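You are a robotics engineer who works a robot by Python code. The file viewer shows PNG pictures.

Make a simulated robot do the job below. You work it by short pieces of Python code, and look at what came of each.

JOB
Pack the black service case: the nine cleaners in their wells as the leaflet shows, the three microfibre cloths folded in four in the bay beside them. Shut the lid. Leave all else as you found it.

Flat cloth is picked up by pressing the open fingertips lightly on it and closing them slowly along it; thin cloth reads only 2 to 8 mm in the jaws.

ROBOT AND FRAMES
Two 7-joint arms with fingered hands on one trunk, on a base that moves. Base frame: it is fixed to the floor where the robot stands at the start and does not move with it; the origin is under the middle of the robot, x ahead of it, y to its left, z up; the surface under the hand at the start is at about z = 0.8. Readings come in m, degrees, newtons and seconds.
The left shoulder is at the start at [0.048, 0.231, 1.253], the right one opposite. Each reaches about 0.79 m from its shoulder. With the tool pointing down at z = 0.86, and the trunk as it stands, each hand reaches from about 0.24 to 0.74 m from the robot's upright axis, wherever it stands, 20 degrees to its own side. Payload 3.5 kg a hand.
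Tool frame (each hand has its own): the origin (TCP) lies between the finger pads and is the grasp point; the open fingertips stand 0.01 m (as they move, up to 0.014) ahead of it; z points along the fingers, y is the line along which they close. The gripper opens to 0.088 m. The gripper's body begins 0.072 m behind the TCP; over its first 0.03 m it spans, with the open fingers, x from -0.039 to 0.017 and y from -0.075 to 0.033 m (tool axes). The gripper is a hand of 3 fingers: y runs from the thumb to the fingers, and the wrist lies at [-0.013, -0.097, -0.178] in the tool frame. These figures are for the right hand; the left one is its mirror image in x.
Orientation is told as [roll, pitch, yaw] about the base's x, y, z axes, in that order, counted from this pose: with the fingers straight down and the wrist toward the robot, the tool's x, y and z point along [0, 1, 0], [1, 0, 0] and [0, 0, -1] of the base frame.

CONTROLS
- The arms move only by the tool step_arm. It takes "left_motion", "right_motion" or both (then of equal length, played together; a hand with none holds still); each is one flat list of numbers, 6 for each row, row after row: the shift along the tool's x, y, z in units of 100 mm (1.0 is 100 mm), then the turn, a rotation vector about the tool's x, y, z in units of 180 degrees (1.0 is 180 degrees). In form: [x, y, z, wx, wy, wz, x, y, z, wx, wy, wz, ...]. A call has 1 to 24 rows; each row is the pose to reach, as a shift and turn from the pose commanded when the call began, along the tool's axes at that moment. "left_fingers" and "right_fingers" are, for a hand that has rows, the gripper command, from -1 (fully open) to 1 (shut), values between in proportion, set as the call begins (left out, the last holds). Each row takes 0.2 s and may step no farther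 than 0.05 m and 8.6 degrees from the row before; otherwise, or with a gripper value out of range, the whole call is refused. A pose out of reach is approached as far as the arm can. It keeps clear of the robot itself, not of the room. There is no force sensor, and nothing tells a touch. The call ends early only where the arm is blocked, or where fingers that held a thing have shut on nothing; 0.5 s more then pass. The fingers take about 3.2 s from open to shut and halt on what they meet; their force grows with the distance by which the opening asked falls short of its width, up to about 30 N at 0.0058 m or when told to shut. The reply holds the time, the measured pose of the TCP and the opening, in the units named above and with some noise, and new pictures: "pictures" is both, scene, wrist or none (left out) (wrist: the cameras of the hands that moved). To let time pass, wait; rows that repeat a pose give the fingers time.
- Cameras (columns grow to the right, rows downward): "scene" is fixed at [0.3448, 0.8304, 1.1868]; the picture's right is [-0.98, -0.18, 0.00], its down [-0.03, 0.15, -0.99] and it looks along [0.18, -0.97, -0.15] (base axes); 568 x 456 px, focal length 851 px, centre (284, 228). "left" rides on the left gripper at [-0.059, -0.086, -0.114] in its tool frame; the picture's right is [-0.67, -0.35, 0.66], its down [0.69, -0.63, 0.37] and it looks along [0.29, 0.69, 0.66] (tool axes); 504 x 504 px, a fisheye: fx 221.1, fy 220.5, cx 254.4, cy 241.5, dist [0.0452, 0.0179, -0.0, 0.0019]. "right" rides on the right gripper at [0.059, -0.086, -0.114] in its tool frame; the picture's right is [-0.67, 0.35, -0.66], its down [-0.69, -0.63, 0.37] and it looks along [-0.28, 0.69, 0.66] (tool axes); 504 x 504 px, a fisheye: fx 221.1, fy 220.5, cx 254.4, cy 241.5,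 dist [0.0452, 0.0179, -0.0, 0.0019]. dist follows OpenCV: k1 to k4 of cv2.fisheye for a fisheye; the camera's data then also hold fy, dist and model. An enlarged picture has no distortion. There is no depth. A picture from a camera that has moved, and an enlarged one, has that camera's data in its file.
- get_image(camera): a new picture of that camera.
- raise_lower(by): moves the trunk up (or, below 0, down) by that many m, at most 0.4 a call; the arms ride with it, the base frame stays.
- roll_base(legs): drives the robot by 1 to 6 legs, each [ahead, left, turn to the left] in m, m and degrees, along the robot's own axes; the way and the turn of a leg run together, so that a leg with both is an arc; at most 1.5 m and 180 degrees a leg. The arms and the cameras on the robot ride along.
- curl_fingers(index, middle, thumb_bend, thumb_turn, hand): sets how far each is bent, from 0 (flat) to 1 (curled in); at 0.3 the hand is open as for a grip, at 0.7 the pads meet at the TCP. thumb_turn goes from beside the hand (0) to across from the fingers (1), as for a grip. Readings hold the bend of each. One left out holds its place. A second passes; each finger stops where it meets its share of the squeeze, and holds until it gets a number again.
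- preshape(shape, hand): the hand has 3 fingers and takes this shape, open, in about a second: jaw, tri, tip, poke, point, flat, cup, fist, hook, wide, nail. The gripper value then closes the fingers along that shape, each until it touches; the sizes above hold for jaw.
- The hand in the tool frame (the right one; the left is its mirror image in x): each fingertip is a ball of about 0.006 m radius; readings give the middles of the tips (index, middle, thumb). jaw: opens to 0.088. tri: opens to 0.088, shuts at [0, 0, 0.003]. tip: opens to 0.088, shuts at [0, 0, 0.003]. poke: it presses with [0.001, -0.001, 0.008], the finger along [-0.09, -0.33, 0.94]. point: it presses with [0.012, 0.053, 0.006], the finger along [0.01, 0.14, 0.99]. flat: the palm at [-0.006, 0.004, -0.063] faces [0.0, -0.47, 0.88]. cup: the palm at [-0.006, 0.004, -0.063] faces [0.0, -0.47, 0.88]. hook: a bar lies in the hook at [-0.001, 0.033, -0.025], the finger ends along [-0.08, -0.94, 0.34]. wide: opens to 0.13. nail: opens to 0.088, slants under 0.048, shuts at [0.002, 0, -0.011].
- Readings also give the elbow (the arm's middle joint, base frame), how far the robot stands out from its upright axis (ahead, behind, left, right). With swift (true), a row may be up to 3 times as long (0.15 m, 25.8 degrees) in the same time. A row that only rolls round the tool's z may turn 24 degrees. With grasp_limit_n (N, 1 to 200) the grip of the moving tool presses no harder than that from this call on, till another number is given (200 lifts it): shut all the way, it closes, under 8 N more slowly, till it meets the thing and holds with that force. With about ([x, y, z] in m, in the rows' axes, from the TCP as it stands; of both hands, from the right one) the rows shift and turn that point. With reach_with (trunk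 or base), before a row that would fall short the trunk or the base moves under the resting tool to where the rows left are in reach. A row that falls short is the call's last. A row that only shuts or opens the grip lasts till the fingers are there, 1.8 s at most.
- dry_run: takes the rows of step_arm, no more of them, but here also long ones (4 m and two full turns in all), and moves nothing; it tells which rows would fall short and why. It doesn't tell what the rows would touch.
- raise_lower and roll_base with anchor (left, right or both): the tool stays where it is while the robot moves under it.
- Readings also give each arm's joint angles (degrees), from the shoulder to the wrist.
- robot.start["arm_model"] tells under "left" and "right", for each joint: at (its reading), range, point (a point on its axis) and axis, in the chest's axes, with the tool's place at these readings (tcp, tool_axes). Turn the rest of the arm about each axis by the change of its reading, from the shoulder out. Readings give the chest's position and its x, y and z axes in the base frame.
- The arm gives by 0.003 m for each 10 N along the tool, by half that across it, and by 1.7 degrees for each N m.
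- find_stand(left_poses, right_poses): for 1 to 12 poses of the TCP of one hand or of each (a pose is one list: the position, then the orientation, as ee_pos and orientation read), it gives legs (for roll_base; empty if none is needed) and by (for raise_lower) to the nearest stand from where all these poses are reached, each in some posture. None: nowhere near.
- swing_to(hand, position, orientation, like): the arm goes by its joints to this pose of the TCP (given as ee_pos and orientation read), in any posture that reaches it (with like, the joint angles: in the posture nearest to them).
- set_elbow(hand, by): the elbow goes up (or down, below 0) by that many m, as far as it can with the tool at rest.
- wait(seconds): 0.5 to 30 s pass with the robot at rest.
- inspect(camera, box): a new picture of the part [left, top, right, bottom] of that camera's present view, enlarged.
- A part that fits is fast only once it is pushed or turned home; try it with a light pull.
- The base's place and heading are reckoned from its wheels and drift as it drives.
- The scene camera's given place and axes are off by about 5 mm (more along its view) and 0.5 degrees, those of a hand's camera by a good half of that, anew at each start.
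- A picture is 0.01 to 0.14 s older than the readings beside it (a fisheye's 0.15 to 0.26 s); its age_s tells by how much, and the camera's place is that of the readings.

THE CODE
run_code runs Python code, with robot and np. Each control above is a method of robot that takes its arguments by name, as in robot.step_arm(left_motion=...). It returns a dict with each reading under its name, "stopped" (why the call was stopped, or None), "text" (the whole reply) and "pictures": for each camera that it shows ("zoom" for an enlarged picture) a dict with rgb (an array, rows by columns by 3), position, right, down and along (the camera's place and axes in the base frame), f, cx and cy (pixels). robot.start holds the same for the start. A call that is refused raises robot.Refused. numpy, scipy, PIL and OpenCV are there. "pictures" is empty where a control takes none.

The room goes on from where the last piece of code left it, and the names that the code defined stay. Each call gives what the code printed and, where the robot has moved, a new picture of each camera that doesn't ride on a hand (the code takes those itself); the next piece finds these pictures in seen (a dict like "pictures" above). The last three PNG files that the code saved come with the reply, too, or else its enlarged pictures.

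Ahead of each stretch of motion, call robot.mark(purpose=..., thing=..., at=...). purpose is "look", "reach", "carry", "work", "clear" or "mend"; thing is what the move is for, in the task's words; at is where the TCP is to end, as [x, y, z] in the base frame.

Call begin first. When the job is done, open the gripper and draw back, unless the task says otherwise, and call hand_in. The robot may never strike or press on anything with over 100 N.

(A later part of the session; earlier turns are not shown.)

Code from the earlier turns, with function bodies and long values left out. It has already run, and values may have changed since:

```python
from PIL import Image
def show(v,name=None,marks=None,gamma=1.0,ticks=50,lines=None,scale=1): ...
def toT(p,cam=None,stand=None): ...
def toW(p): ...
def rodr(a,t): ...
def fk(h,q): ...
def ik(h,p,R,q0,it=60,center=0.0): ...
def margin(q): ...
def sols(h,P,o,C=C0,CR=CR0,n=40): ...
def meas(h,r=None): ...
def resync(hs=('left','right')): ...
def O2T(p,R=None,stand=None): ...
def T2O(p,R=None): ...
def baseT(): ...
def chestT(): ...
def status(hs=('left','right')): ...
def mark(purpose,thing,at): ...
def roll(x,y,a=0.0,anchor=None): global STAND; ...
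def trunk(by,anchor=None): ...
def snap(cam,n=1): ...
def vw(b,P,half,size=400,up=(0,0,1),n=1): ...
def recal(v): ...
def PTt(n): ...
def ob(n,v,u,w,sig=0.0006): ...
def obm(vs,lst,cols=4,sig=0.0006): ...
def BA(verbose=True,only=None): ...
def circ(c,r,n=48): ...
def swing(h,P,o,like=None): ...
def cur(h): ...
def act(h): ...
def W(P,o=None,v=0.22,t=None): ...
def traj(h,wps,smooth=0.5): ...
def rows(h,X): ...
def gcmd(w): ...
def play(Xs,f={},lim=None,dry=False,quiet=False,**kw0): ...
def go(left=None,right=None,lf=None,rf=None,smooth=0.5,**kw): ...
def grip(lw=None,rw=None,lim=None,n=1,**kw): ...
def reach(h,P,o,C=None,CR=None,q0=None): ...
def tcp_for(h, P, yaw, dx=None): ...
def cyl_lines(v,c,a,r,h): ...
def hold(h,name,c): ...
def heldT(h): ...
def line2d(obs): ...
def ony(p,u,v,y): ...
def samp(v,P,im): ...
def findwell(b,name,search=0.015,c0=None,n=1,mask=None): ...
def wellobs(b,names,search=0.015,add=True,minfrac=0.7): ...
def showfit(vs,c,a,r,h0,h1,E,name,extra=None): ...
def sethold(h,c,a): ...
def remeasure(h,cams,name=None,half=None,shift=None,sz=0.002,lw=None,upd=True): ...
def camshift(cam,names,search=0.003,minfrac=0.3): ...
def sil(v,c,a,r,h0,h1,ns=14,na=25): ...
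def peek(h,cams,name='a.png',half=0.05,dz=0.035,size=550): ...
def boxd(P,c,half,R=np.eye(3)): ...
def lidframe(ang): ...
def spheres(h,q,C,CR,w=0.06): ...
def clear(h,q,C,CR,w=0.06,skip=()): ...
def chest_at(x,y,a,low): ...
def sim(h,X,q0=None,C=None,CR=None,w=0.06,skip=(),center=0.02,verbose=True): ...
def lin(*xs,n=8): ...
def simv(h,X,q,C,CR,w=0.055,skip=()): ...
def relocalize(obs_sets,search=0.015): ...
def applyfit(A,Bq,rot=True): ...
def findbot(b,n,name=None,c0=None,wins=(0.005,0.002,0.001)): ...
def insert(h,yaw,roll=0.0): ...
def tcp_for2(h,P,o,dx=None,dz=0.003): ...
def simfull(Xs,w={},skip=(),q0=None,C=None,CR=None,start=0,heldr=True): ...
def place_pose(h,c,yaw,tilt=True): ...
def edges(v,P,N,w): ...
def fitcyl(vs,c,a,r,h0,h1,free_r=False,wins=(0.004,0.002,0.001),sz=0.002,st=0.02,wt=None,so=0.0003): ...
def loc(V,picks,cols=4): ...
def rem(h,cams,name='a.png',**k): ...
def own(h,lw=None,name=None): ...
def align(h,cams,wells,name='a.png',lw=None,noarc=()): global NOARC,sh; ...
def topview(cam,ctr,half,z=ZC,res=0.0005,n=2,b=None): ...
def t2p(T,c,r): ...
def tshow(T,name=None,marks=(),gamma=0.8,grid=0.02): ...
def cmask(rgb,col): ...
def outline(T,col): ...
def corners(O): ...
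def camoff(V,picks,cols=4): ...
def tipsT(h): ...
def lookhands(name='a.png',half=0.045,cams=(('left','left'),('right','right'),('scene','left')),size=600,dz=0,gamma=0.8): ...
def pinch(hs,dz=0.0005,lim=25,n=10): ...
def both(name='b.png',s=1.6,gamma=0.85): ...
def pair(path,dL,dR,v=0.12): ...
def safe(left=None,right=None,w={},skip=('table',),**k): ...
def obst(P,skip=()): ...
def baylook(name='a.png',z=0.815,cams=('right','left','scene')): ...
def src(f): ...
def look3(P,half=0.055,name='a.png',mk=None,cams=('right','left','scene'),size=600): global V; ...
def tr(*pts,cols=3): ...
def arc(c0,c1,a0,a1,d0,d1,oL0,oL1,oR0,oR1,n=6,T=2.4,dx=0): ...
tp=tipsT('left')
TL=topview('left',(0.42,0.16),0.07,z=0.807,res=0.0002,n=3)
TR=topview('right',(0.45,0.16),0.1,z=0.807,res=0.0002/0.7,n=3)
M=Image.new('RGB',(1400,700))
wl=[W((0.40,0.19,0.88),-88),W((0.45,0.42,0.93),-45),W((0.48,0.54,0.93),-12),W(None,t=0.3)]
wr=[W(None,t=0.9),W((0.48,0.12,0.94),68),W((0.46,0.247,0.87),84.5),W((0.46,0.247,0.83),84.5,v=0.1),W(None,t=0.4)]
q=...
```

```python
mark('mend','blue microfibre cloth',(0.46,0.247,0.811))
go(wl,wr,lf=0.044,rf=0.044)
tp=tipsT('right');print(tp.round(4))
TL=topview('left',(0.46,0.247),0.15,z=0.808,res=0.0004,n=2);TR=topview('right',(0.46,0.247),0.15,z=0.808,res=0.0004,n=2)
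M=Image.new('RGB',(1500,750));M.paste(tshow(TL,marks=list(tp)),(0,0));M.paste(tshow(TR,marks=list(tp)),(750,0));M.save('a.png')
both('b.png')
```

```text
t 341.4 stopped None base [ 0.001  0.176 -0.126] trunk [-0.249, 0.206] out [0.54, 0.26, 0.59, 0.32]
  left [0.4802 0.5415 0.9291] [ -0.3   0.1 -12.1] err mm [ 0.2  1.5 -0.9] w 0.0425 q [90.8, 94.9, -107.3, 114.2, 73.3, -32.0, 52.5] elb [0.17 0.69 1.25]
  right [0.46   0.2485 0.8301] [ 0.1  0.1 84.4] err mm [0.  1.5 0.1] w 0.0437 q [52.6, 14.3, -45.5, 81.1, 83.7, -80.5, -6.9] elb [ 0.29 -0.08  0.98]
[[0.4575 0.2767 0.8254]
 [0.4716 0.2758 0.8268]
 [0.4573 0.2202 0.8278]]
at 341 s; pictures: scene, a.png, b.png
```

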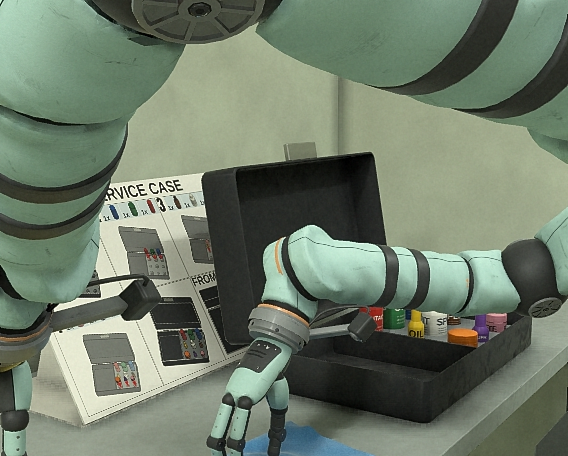

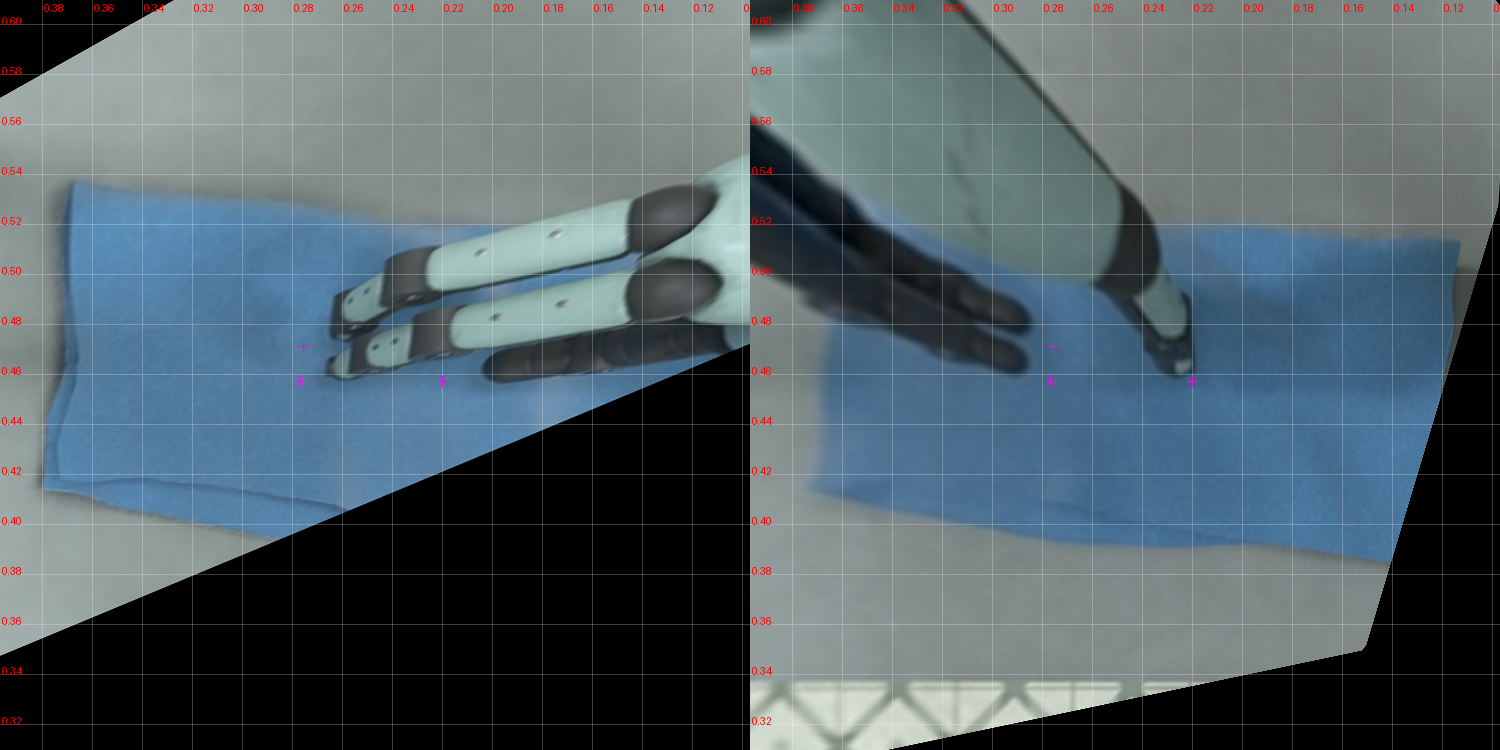

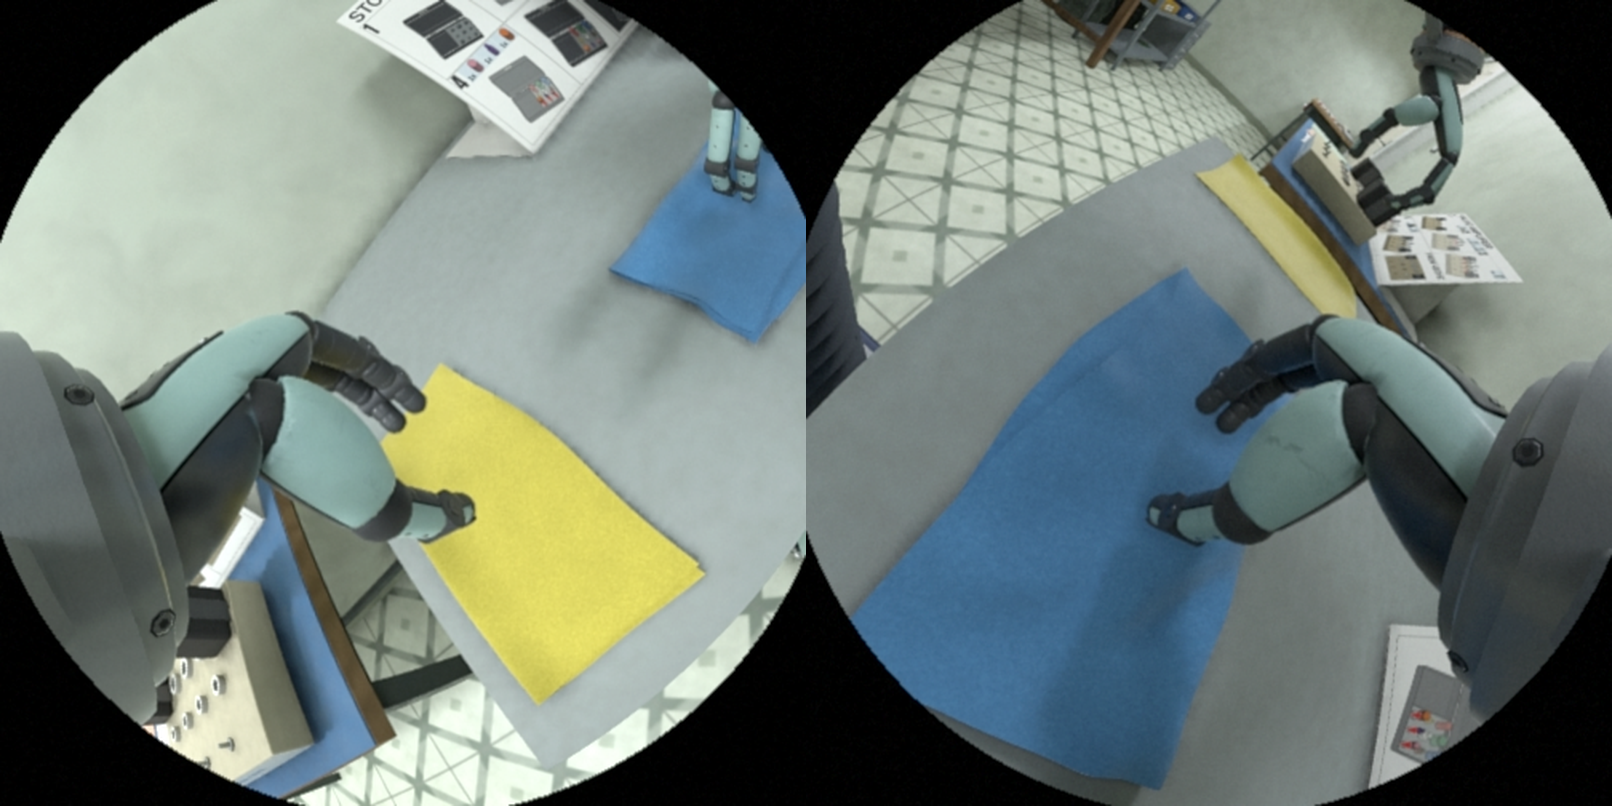

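```python
go(None,[W((0.459,0.2455,0.819),84,v=0.06),W((0.459,0.2455,0.8102),84,v=0.02),W(None,t=0.2)])
mark('mend','blue microfibre cloth',(0.459,0.2455,0.96))
pinch(['right'])
TL=topview('left',(0.46,0.247),0.15,z=0.808,res=0.0004,n=2);TR=topview('right',(0.46,0.247),0.15,z=0.808,res=0.0004,n=2);tp=tipsT('right')
M=Image.new('RGB',(1500,750));M.paste(tshow(TL,marks=list(tp)),(0,0));M.paste(tshow(TR,marks=list(tp)),(750,0));M.save('a.png')
both('b.png')
```

```text
t 343.1 stopped None base [ 0.001  0.176 -0.126] trunk [-0.249, 0.206] out [0.54, 0.26, 0.59, 0.32]
  right [0.4588 0.2468 0.8114] [ 0.  0. 84.] err mm [-0.2  1.3  1.2] w 0.0441 q [50.9, 13.8, -45.9, 79.4, 81.9, -78.1, -9.4] elb [ 0.28 -0.08  0.97]
t 347.5 stopped None base [ 0.001  0.176 -0.126] trunk [-0.249, 0.206] out [0.54, 0.26, 0.59, 0.32]
  right [0.459  0.2471 0.8125] [ 0.1  0.1 84. ] err mm [-0.   1.6  1.8] w 0.0 q [51.1, 13.8, -45.9, 79.3, 82.1, -78.3, -9.1] elb [ 0.28 -0.08  0.97]
[[[0.0042, 0.0024, 0.0023], [-0.0089, 0.0021, 0.0041], [-0.0002, -0.0093, 0.0032]]]
at 348 s; pictures: scene, a.png, b.png
```

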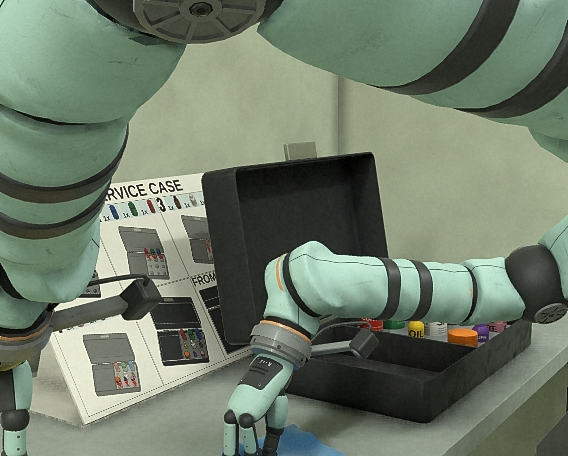

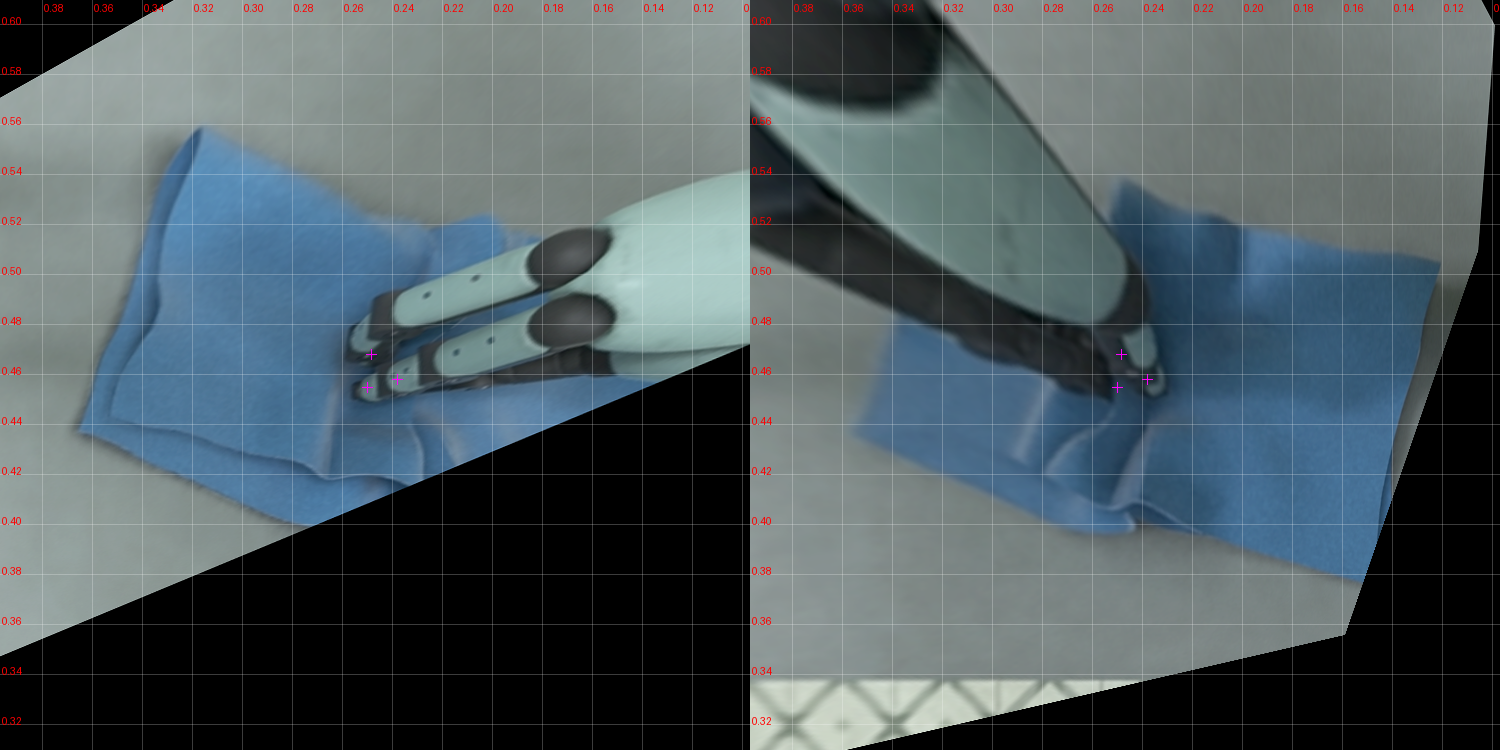

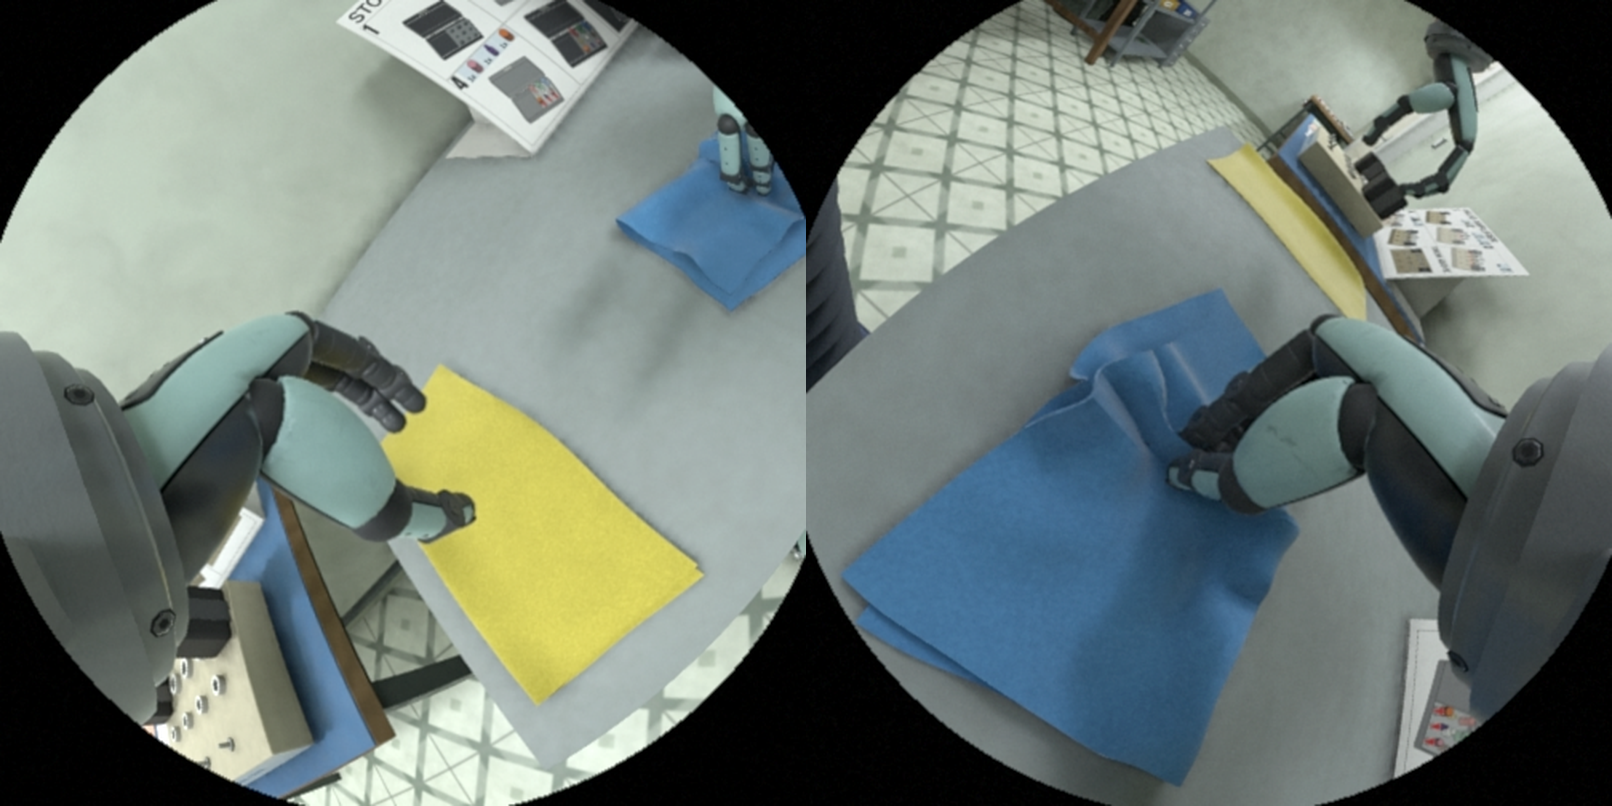

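```python
mark('mend','blue microfibre cloth',(0.53,0.10,1.0))
wr=[W((0.46,0.2455,0.86),84,v=0.08),W((0.47,0.24,0.96),80,v=0.14),W((0.53,0.11,1.0),30,v=0.15),W(None,t=0.5)]
safe(None,wr);go(None,wr)
look3([0.53,0.11,0.94],half=0.11)
```

```text
18 rows err 0.0001 margin 37 [(0.08, 'r', 'case', 'elbow', 0), (0.083, 'r', 'orange', 'elbow', 5), (0.099, 'r', 'purple', 'elbow', 9), (0.106, 'r', 'yellow', 'elbow', 12), (0.121, 'r', 'white', 'elbow', 14)] {'right': [63.0, 38.0, -39.0, 104.0, 81.0, -100.0, 62.0]}
t 351.2 stopped None base [ 0.001  0.176 -0.126] trunk [-0.249, 0.206] out [0.57, 0.26, 0.59, 0.42]
  right [0.5302 0.1116 1.0001] [-0.3  0.3 30.2] err mm [0.2 1.6 0.1] w 0.0 q [63.3, 37.6, -39.0, 104.2, 81.3, -100.9, 63.1] elb [ 0.32 -0.18  1.07]
at 352 s; pictures: scene, a.png
```

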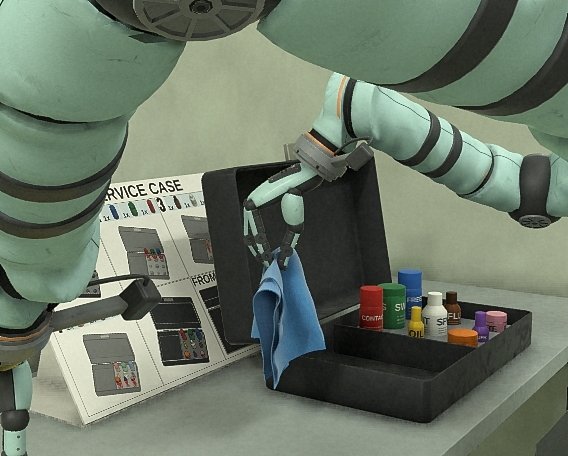

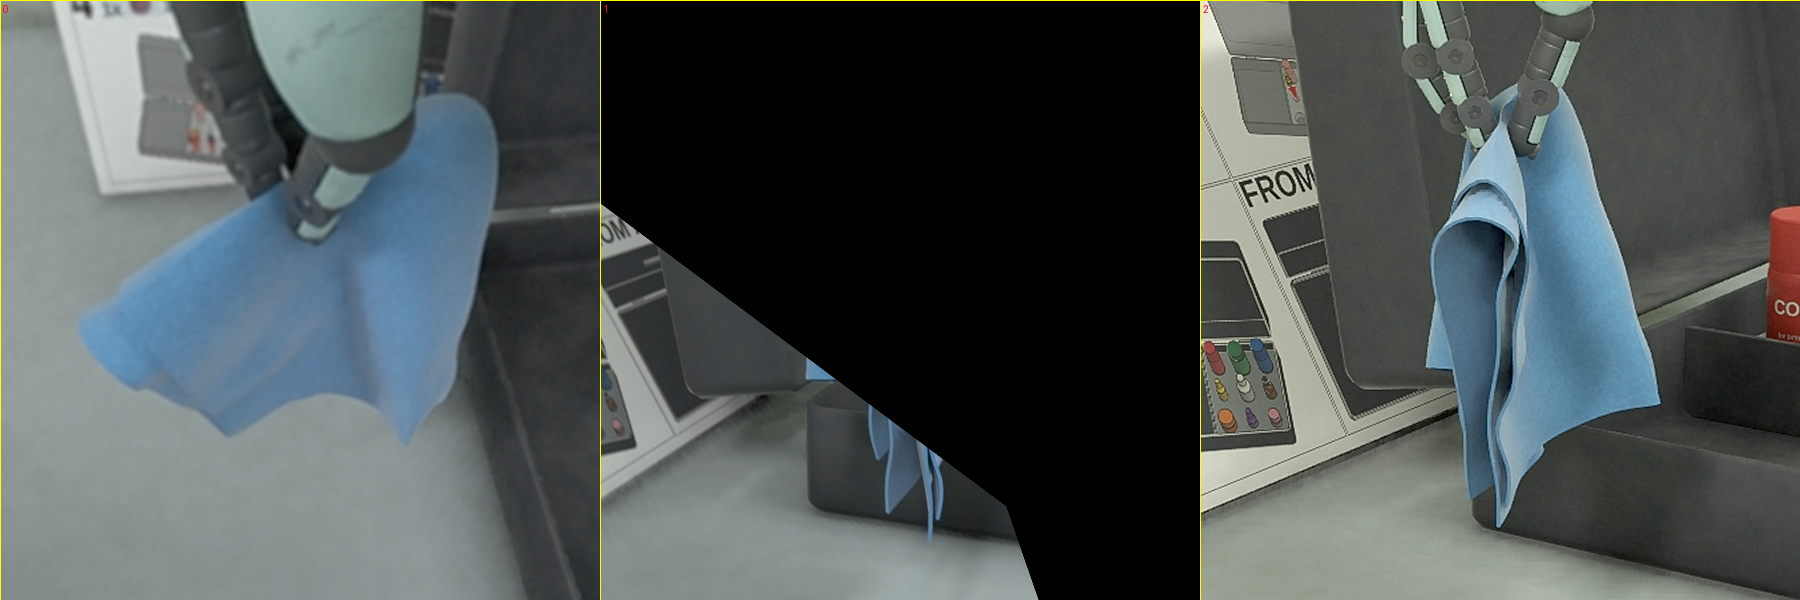

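```python
yb=-0.083
def baylay(dz=0,dx=0,yb=yb,yaw=0,pre=()):
    return list(pre)+[W((0.572+dx,yb,0.99+dz),yaw,v=0.14),W((0.576+dx,yb,0.94+dz),yaw,v=0.1),W((0.556+dx,yb,0.912+dz),yaw,v=0.1),W((0.495+dx,yb,0.859+dz),yaw,v=0.1),W((0.457+dx,yb,0.831+dz),yaw,v=0.1),W((0.445+dx,yb,0.824+dz),yaw,v=0.08),W(None,t=0.3)]
wr=baylay(pre=[W((0.55,0.03,1.008),12,v=0.14),W((0.562,-0.05,1.008),2,v=0.14)])
safe(None,wr)
mark('mend','blue microfibre cloth',(0.445,yb,0.824))
go(None,wr,even=True)
baylook()
```

```text
23 rows err 0.0001 margin 24 [(0.004, 'r', 'case', 'fing', 20), (0.033, 'r', 'lid', 'fing', 11), (0.058, 'r', 'orange', 'flange', 18), (0.072, 'r', 'yellow', 'flange', 14), (0.076, 'r', 'red', 'palm', 11)] {'right': [21.0, 56.0, -33.0, 120.0, 49.0, -82.0, 76.0]}
t 356.3 stopped None base [ 0.001  0.176 -0.126] trunk [-0.249, 0.206] out [0.54, 0.26, 0.59, 0.55]
  right [ 0.445  -0.0822  0.8252] [-0.2  0.2 -0.1] err mm [-0.   0.8  1.2] w 0.0 q [22.2, 56.6, -33.5, 120.4, 49.6, -83.4, 78.0] elb [ 0.14 -0.3   1.  ]
at 356 s; pictures: scene, a.png
```

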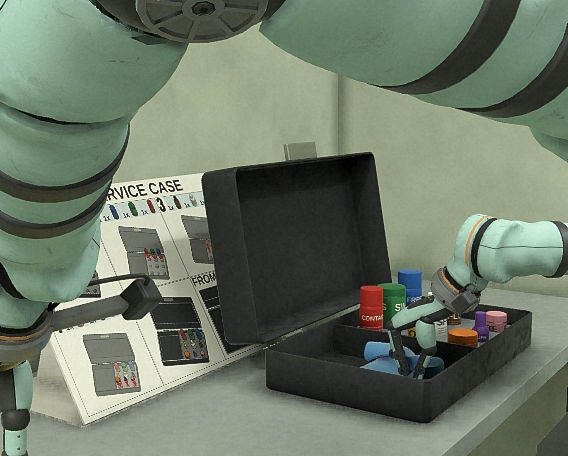

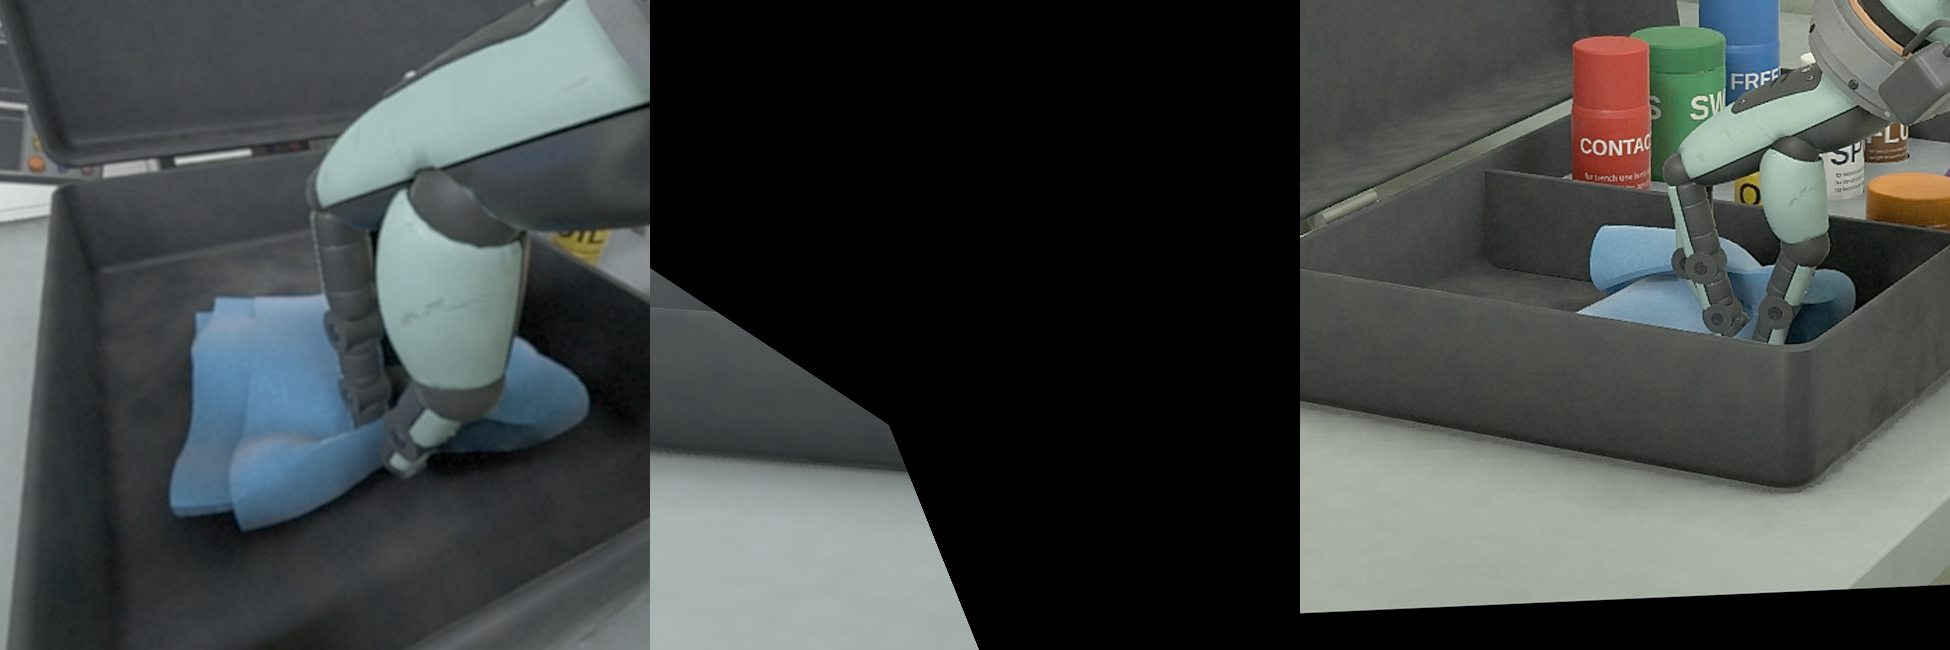

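```python
look3([0.51,-0.12,0.83],half=0.06,cams=('scene','right'),size=900)
```

```text
at 356 s; pictures: a.png
```

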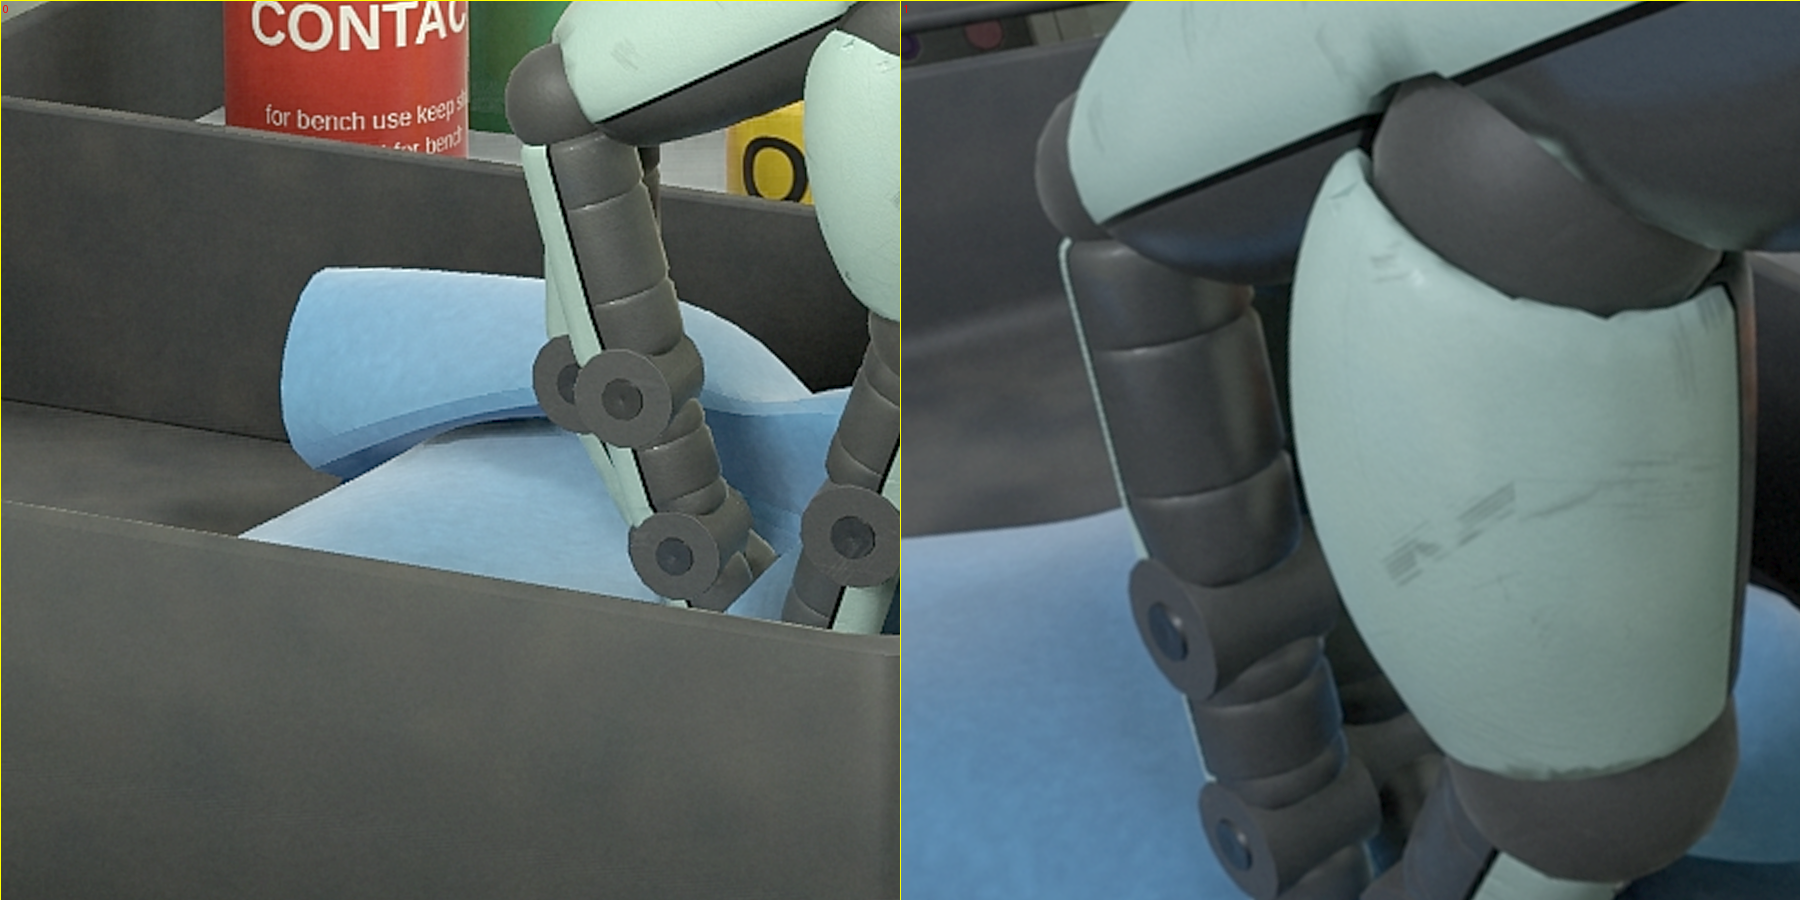

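```python
mark('mend','blue microfibre cloth',(0.48,-0.03,0.94))
go(None,[W((0.444,yb,0.829),0,t=1.2)],rf=0.038,smooth=0.2,quiet=True)
go(None,[W((0.442,yb,0.865),0,v=0.08),W(None,t=0.2)],quiet=True)
look3([0.48,-0.09,0.83],half=0.1,cams=('scene','right'),size=700,name='b.png')
```

```text
at 360 s; pictures: scene, b.png
```

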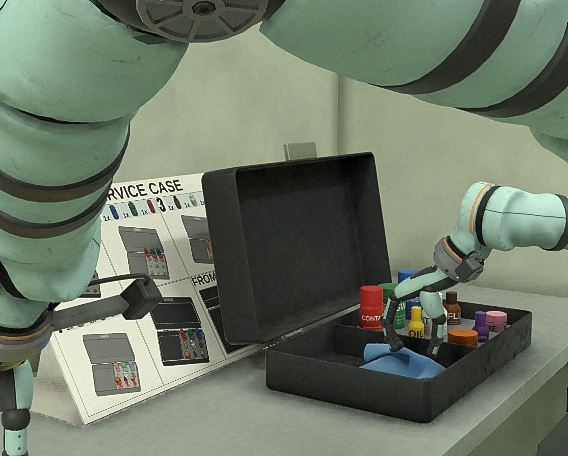

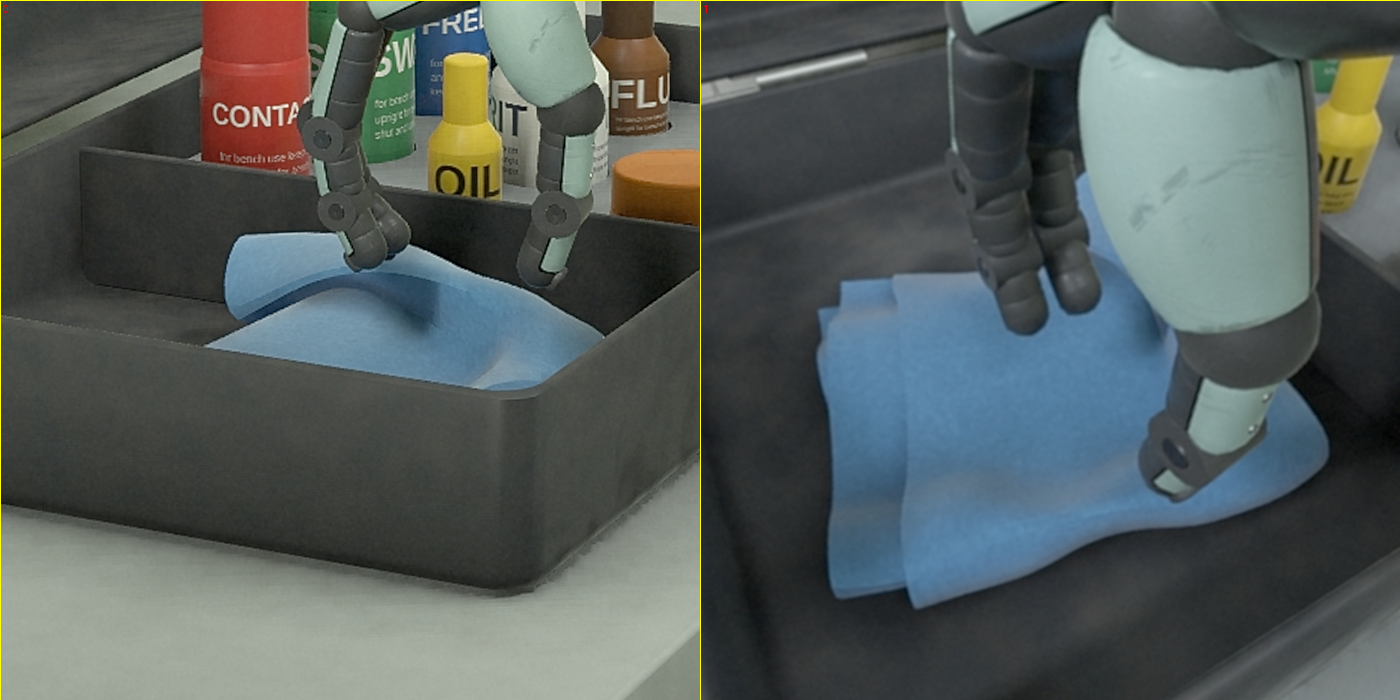

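```python
go(None,[W((0.47,-0.06,0.91),8,v=0.12),W((0.51,-0.03,0.93),20,v=0.12),W(None,t=0.4)])
b=snap('right')
v=vw(b,[0.49,-0.085,0.82],0.11,800,n=3);I=show(v,None,gamma=0.7)
T=topview('right',(0.49,-0.083),0.11,z=0.814,res=0.000275,n=3)
M=Image.new('RGB',(1600,800));M.paste(I,(0,0));M.paste(tshow(T,gamma=0.7),(800,0));M.save('a.png')
```

```text
t 362.4 stopped None base [ 0.001  0.176 -0.126] trunk [-0.249, 0.206] out [0.57, 0.26, 0.59, 0.53]
  right [ 0.51   -0.0286  0.9298] [-0.3  0.2 20.1] err mm [ 0.   1.4 -0.2] w 0.0371 q [43.2, 55.3, -32.7, 113.2, 74.6, -87.1, 57.4] elb [ 0.23 -0.28  1.05]
at 362 s; pictures: scene, a.png
```

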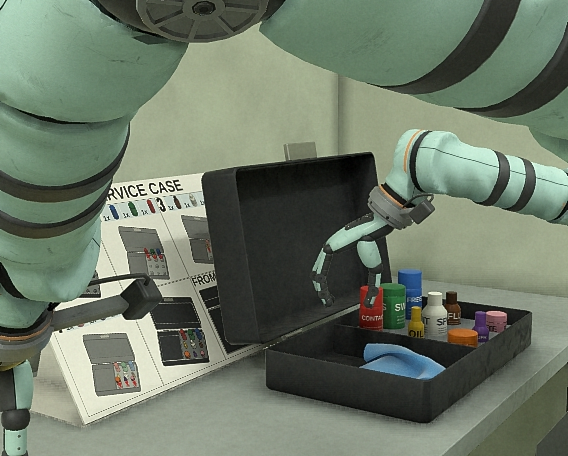

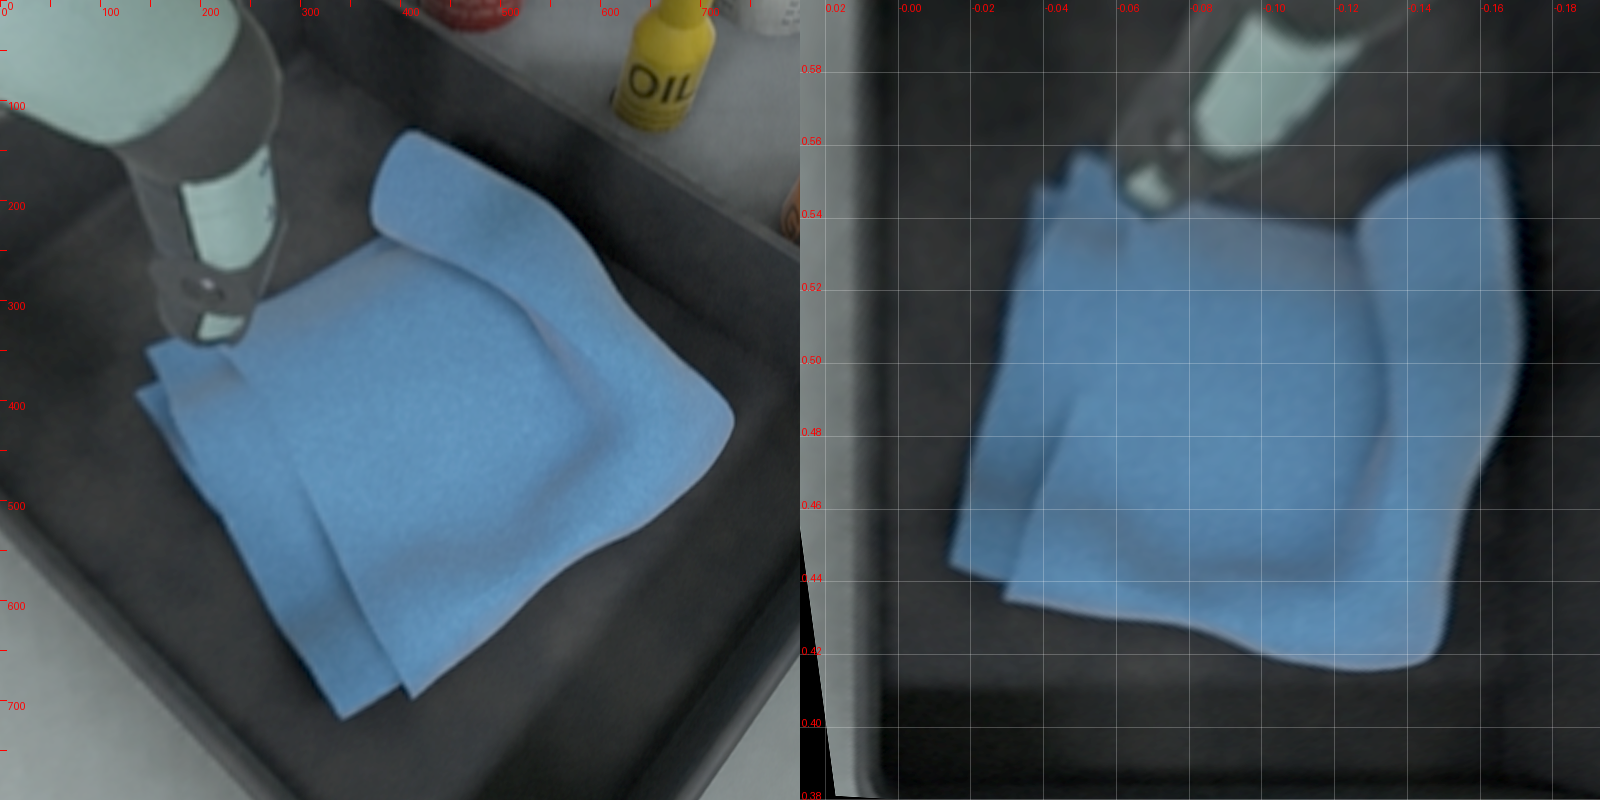

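```python
o=(-10,0,0)
wr=[W((0.527,-0.09,0.88),o,v=0.12),W((0.527,-0.100,0.835),o,v=0.08),W((0.527,-0.100,0.8185),o,v=0.04),W((0.527,-0.076,0.8185),o,v=0.04),W((0.527,-0.076,0.829),o,v=0.04),W(None,t=0.3)]
safe(None,wr+[W((0.53,-0.146,0.829),o)],w={'right':0.004})
mark('mend','blue microfibre cloth',(0.527,-0.076,0.829))
go(None,wr,rf=0.003,smooth=0.3)
look3([0.52,-0.10,0.825],half=0.08,cams=('scene','right'),size=700,name='b.png')
```

```text
18 rows err 0.0002 margin 31 [(-0.001, 'r', 'case', 'fing', 9), (0.026, 'r', 'yellow', 'flange', 17), (0.042, 'r', 'red', 'knuck', 17), (0.049, 'r', 'orange', 'flange', 16), (0.052, 'r', 'lid', 'knuck', 16)] {'right': [34.0, 56.0, -37.0, 100.0, 51.0, -78.0, 64.0]}
t 365.6 stopped None base [ 0.001  0.176 -0.126] trunk [-0.249, 0.206] out [0.57, 0.26, 0.59, 0.5]
  right [ 0.5273 -0.0746  0.8291] [-10.1   0.1  -0. ] err mm [0.3 1.4 0.1] w 0.0047 q [37.8, 47.5, -40.0, 103.6, 49.3, -90.9, 73.8] elb [ 0.22 -0.25  1.  ]
at 366 s; pictures: scene, b.png
```

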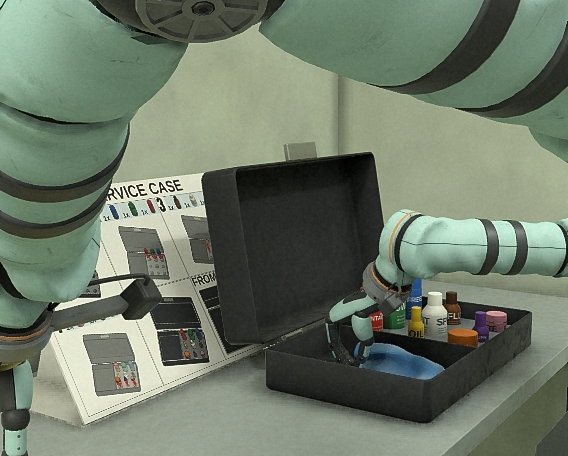

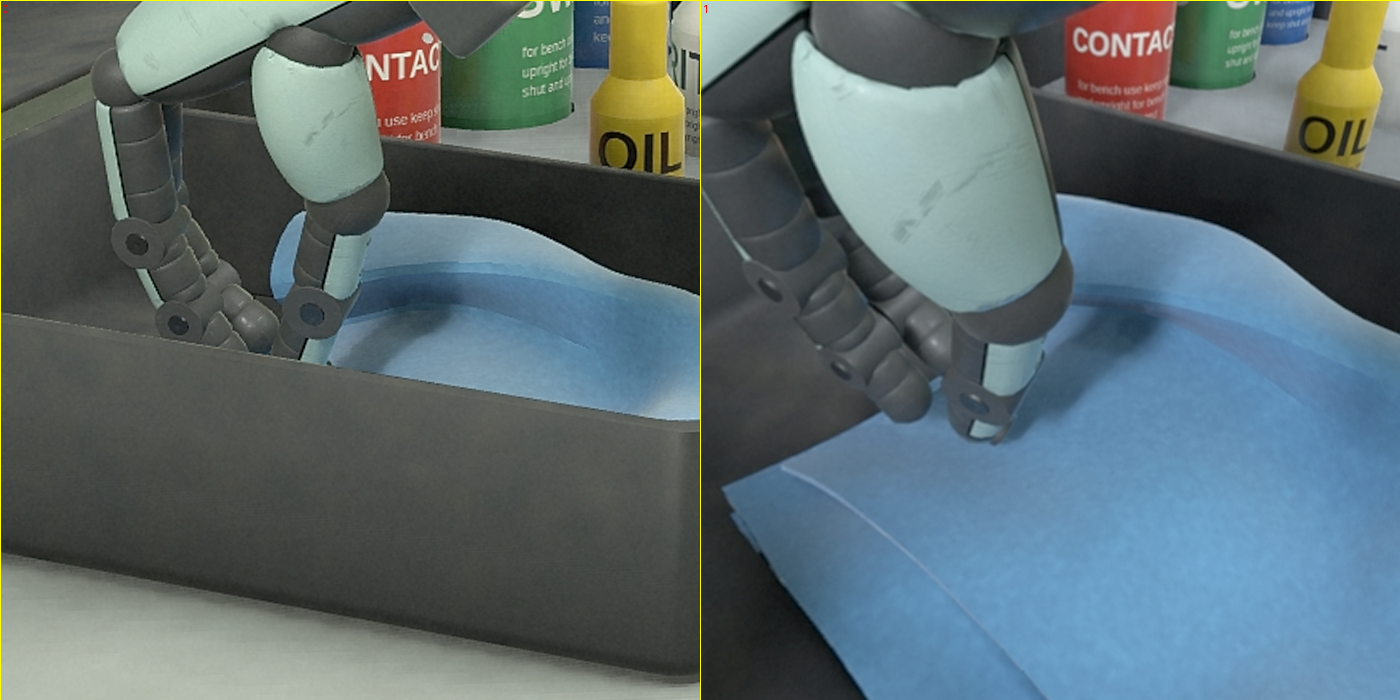

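```python
mark('mend','blue microfibre cloth',(0.522,-0.145,0.83))
wr=[W((0.524,-0.095,0.833),o,v=0.06),W((0.522,-0.125,0.833),o,v=0.05),W((0.522,-0.145,0.829),o,v=0.04),W(None,t=0.2),W((0.52,-0.135,0.875),o,v=0.08),W((0.51,-0.03,0.93),20,v=0.15),W(None,t=0.4)]
safe(None,wr,w={'right':0.004})
go(None,wr,smooth=0.3)
def bayview():
    b=snap('right')
    v=vw(b,[0.49,-0.085,0.82],0.11,800,n=3);I=show(v,None,gamma=0.7)
    T=topview('right',(0.49,-0.083),0.11,z=0.814,res=0.000275,n=3)
    M=Image.new('RGB',(1600,800));M.paste(I,(0,0));M.paste(tshow(T,gamma=0.7),(800,0));M.save('a.png')
bayview()
```

```text
20 rows err 0.0002 margin 31 [(0.01, 'r', 'case', 'fing', 0), (0.03, 'r', 'yellow', 'flange', 8), (0.046, 'r', 'red', 'knuck', 8), (0.05, 'r', 'orange', 'flange', 7), (0.056, 'r', 'lid', 'knuck', 0)] {'right': [44.0, 57.0, -34.0, 113.0, 74.0, -84.0, 57.0]}
t 369.5 stopped None base [ 0.001  0.176 -0.126] trunk [-0.249, 0.206] out [0.56, 0.26, 0.59, 0.53]
  right [ 0.51   -0.0282  0.9301] [ 0.1 -0.1 20.2] err mm [-0.   1.8  0.1] w 0.0047 q [43.6, 56.1, -33.5, 113.3, 74.5, -85.7, 57.5] elb [ 0.23 -0.28  1.05]
at 370 s; pictures: scene, a.png
```

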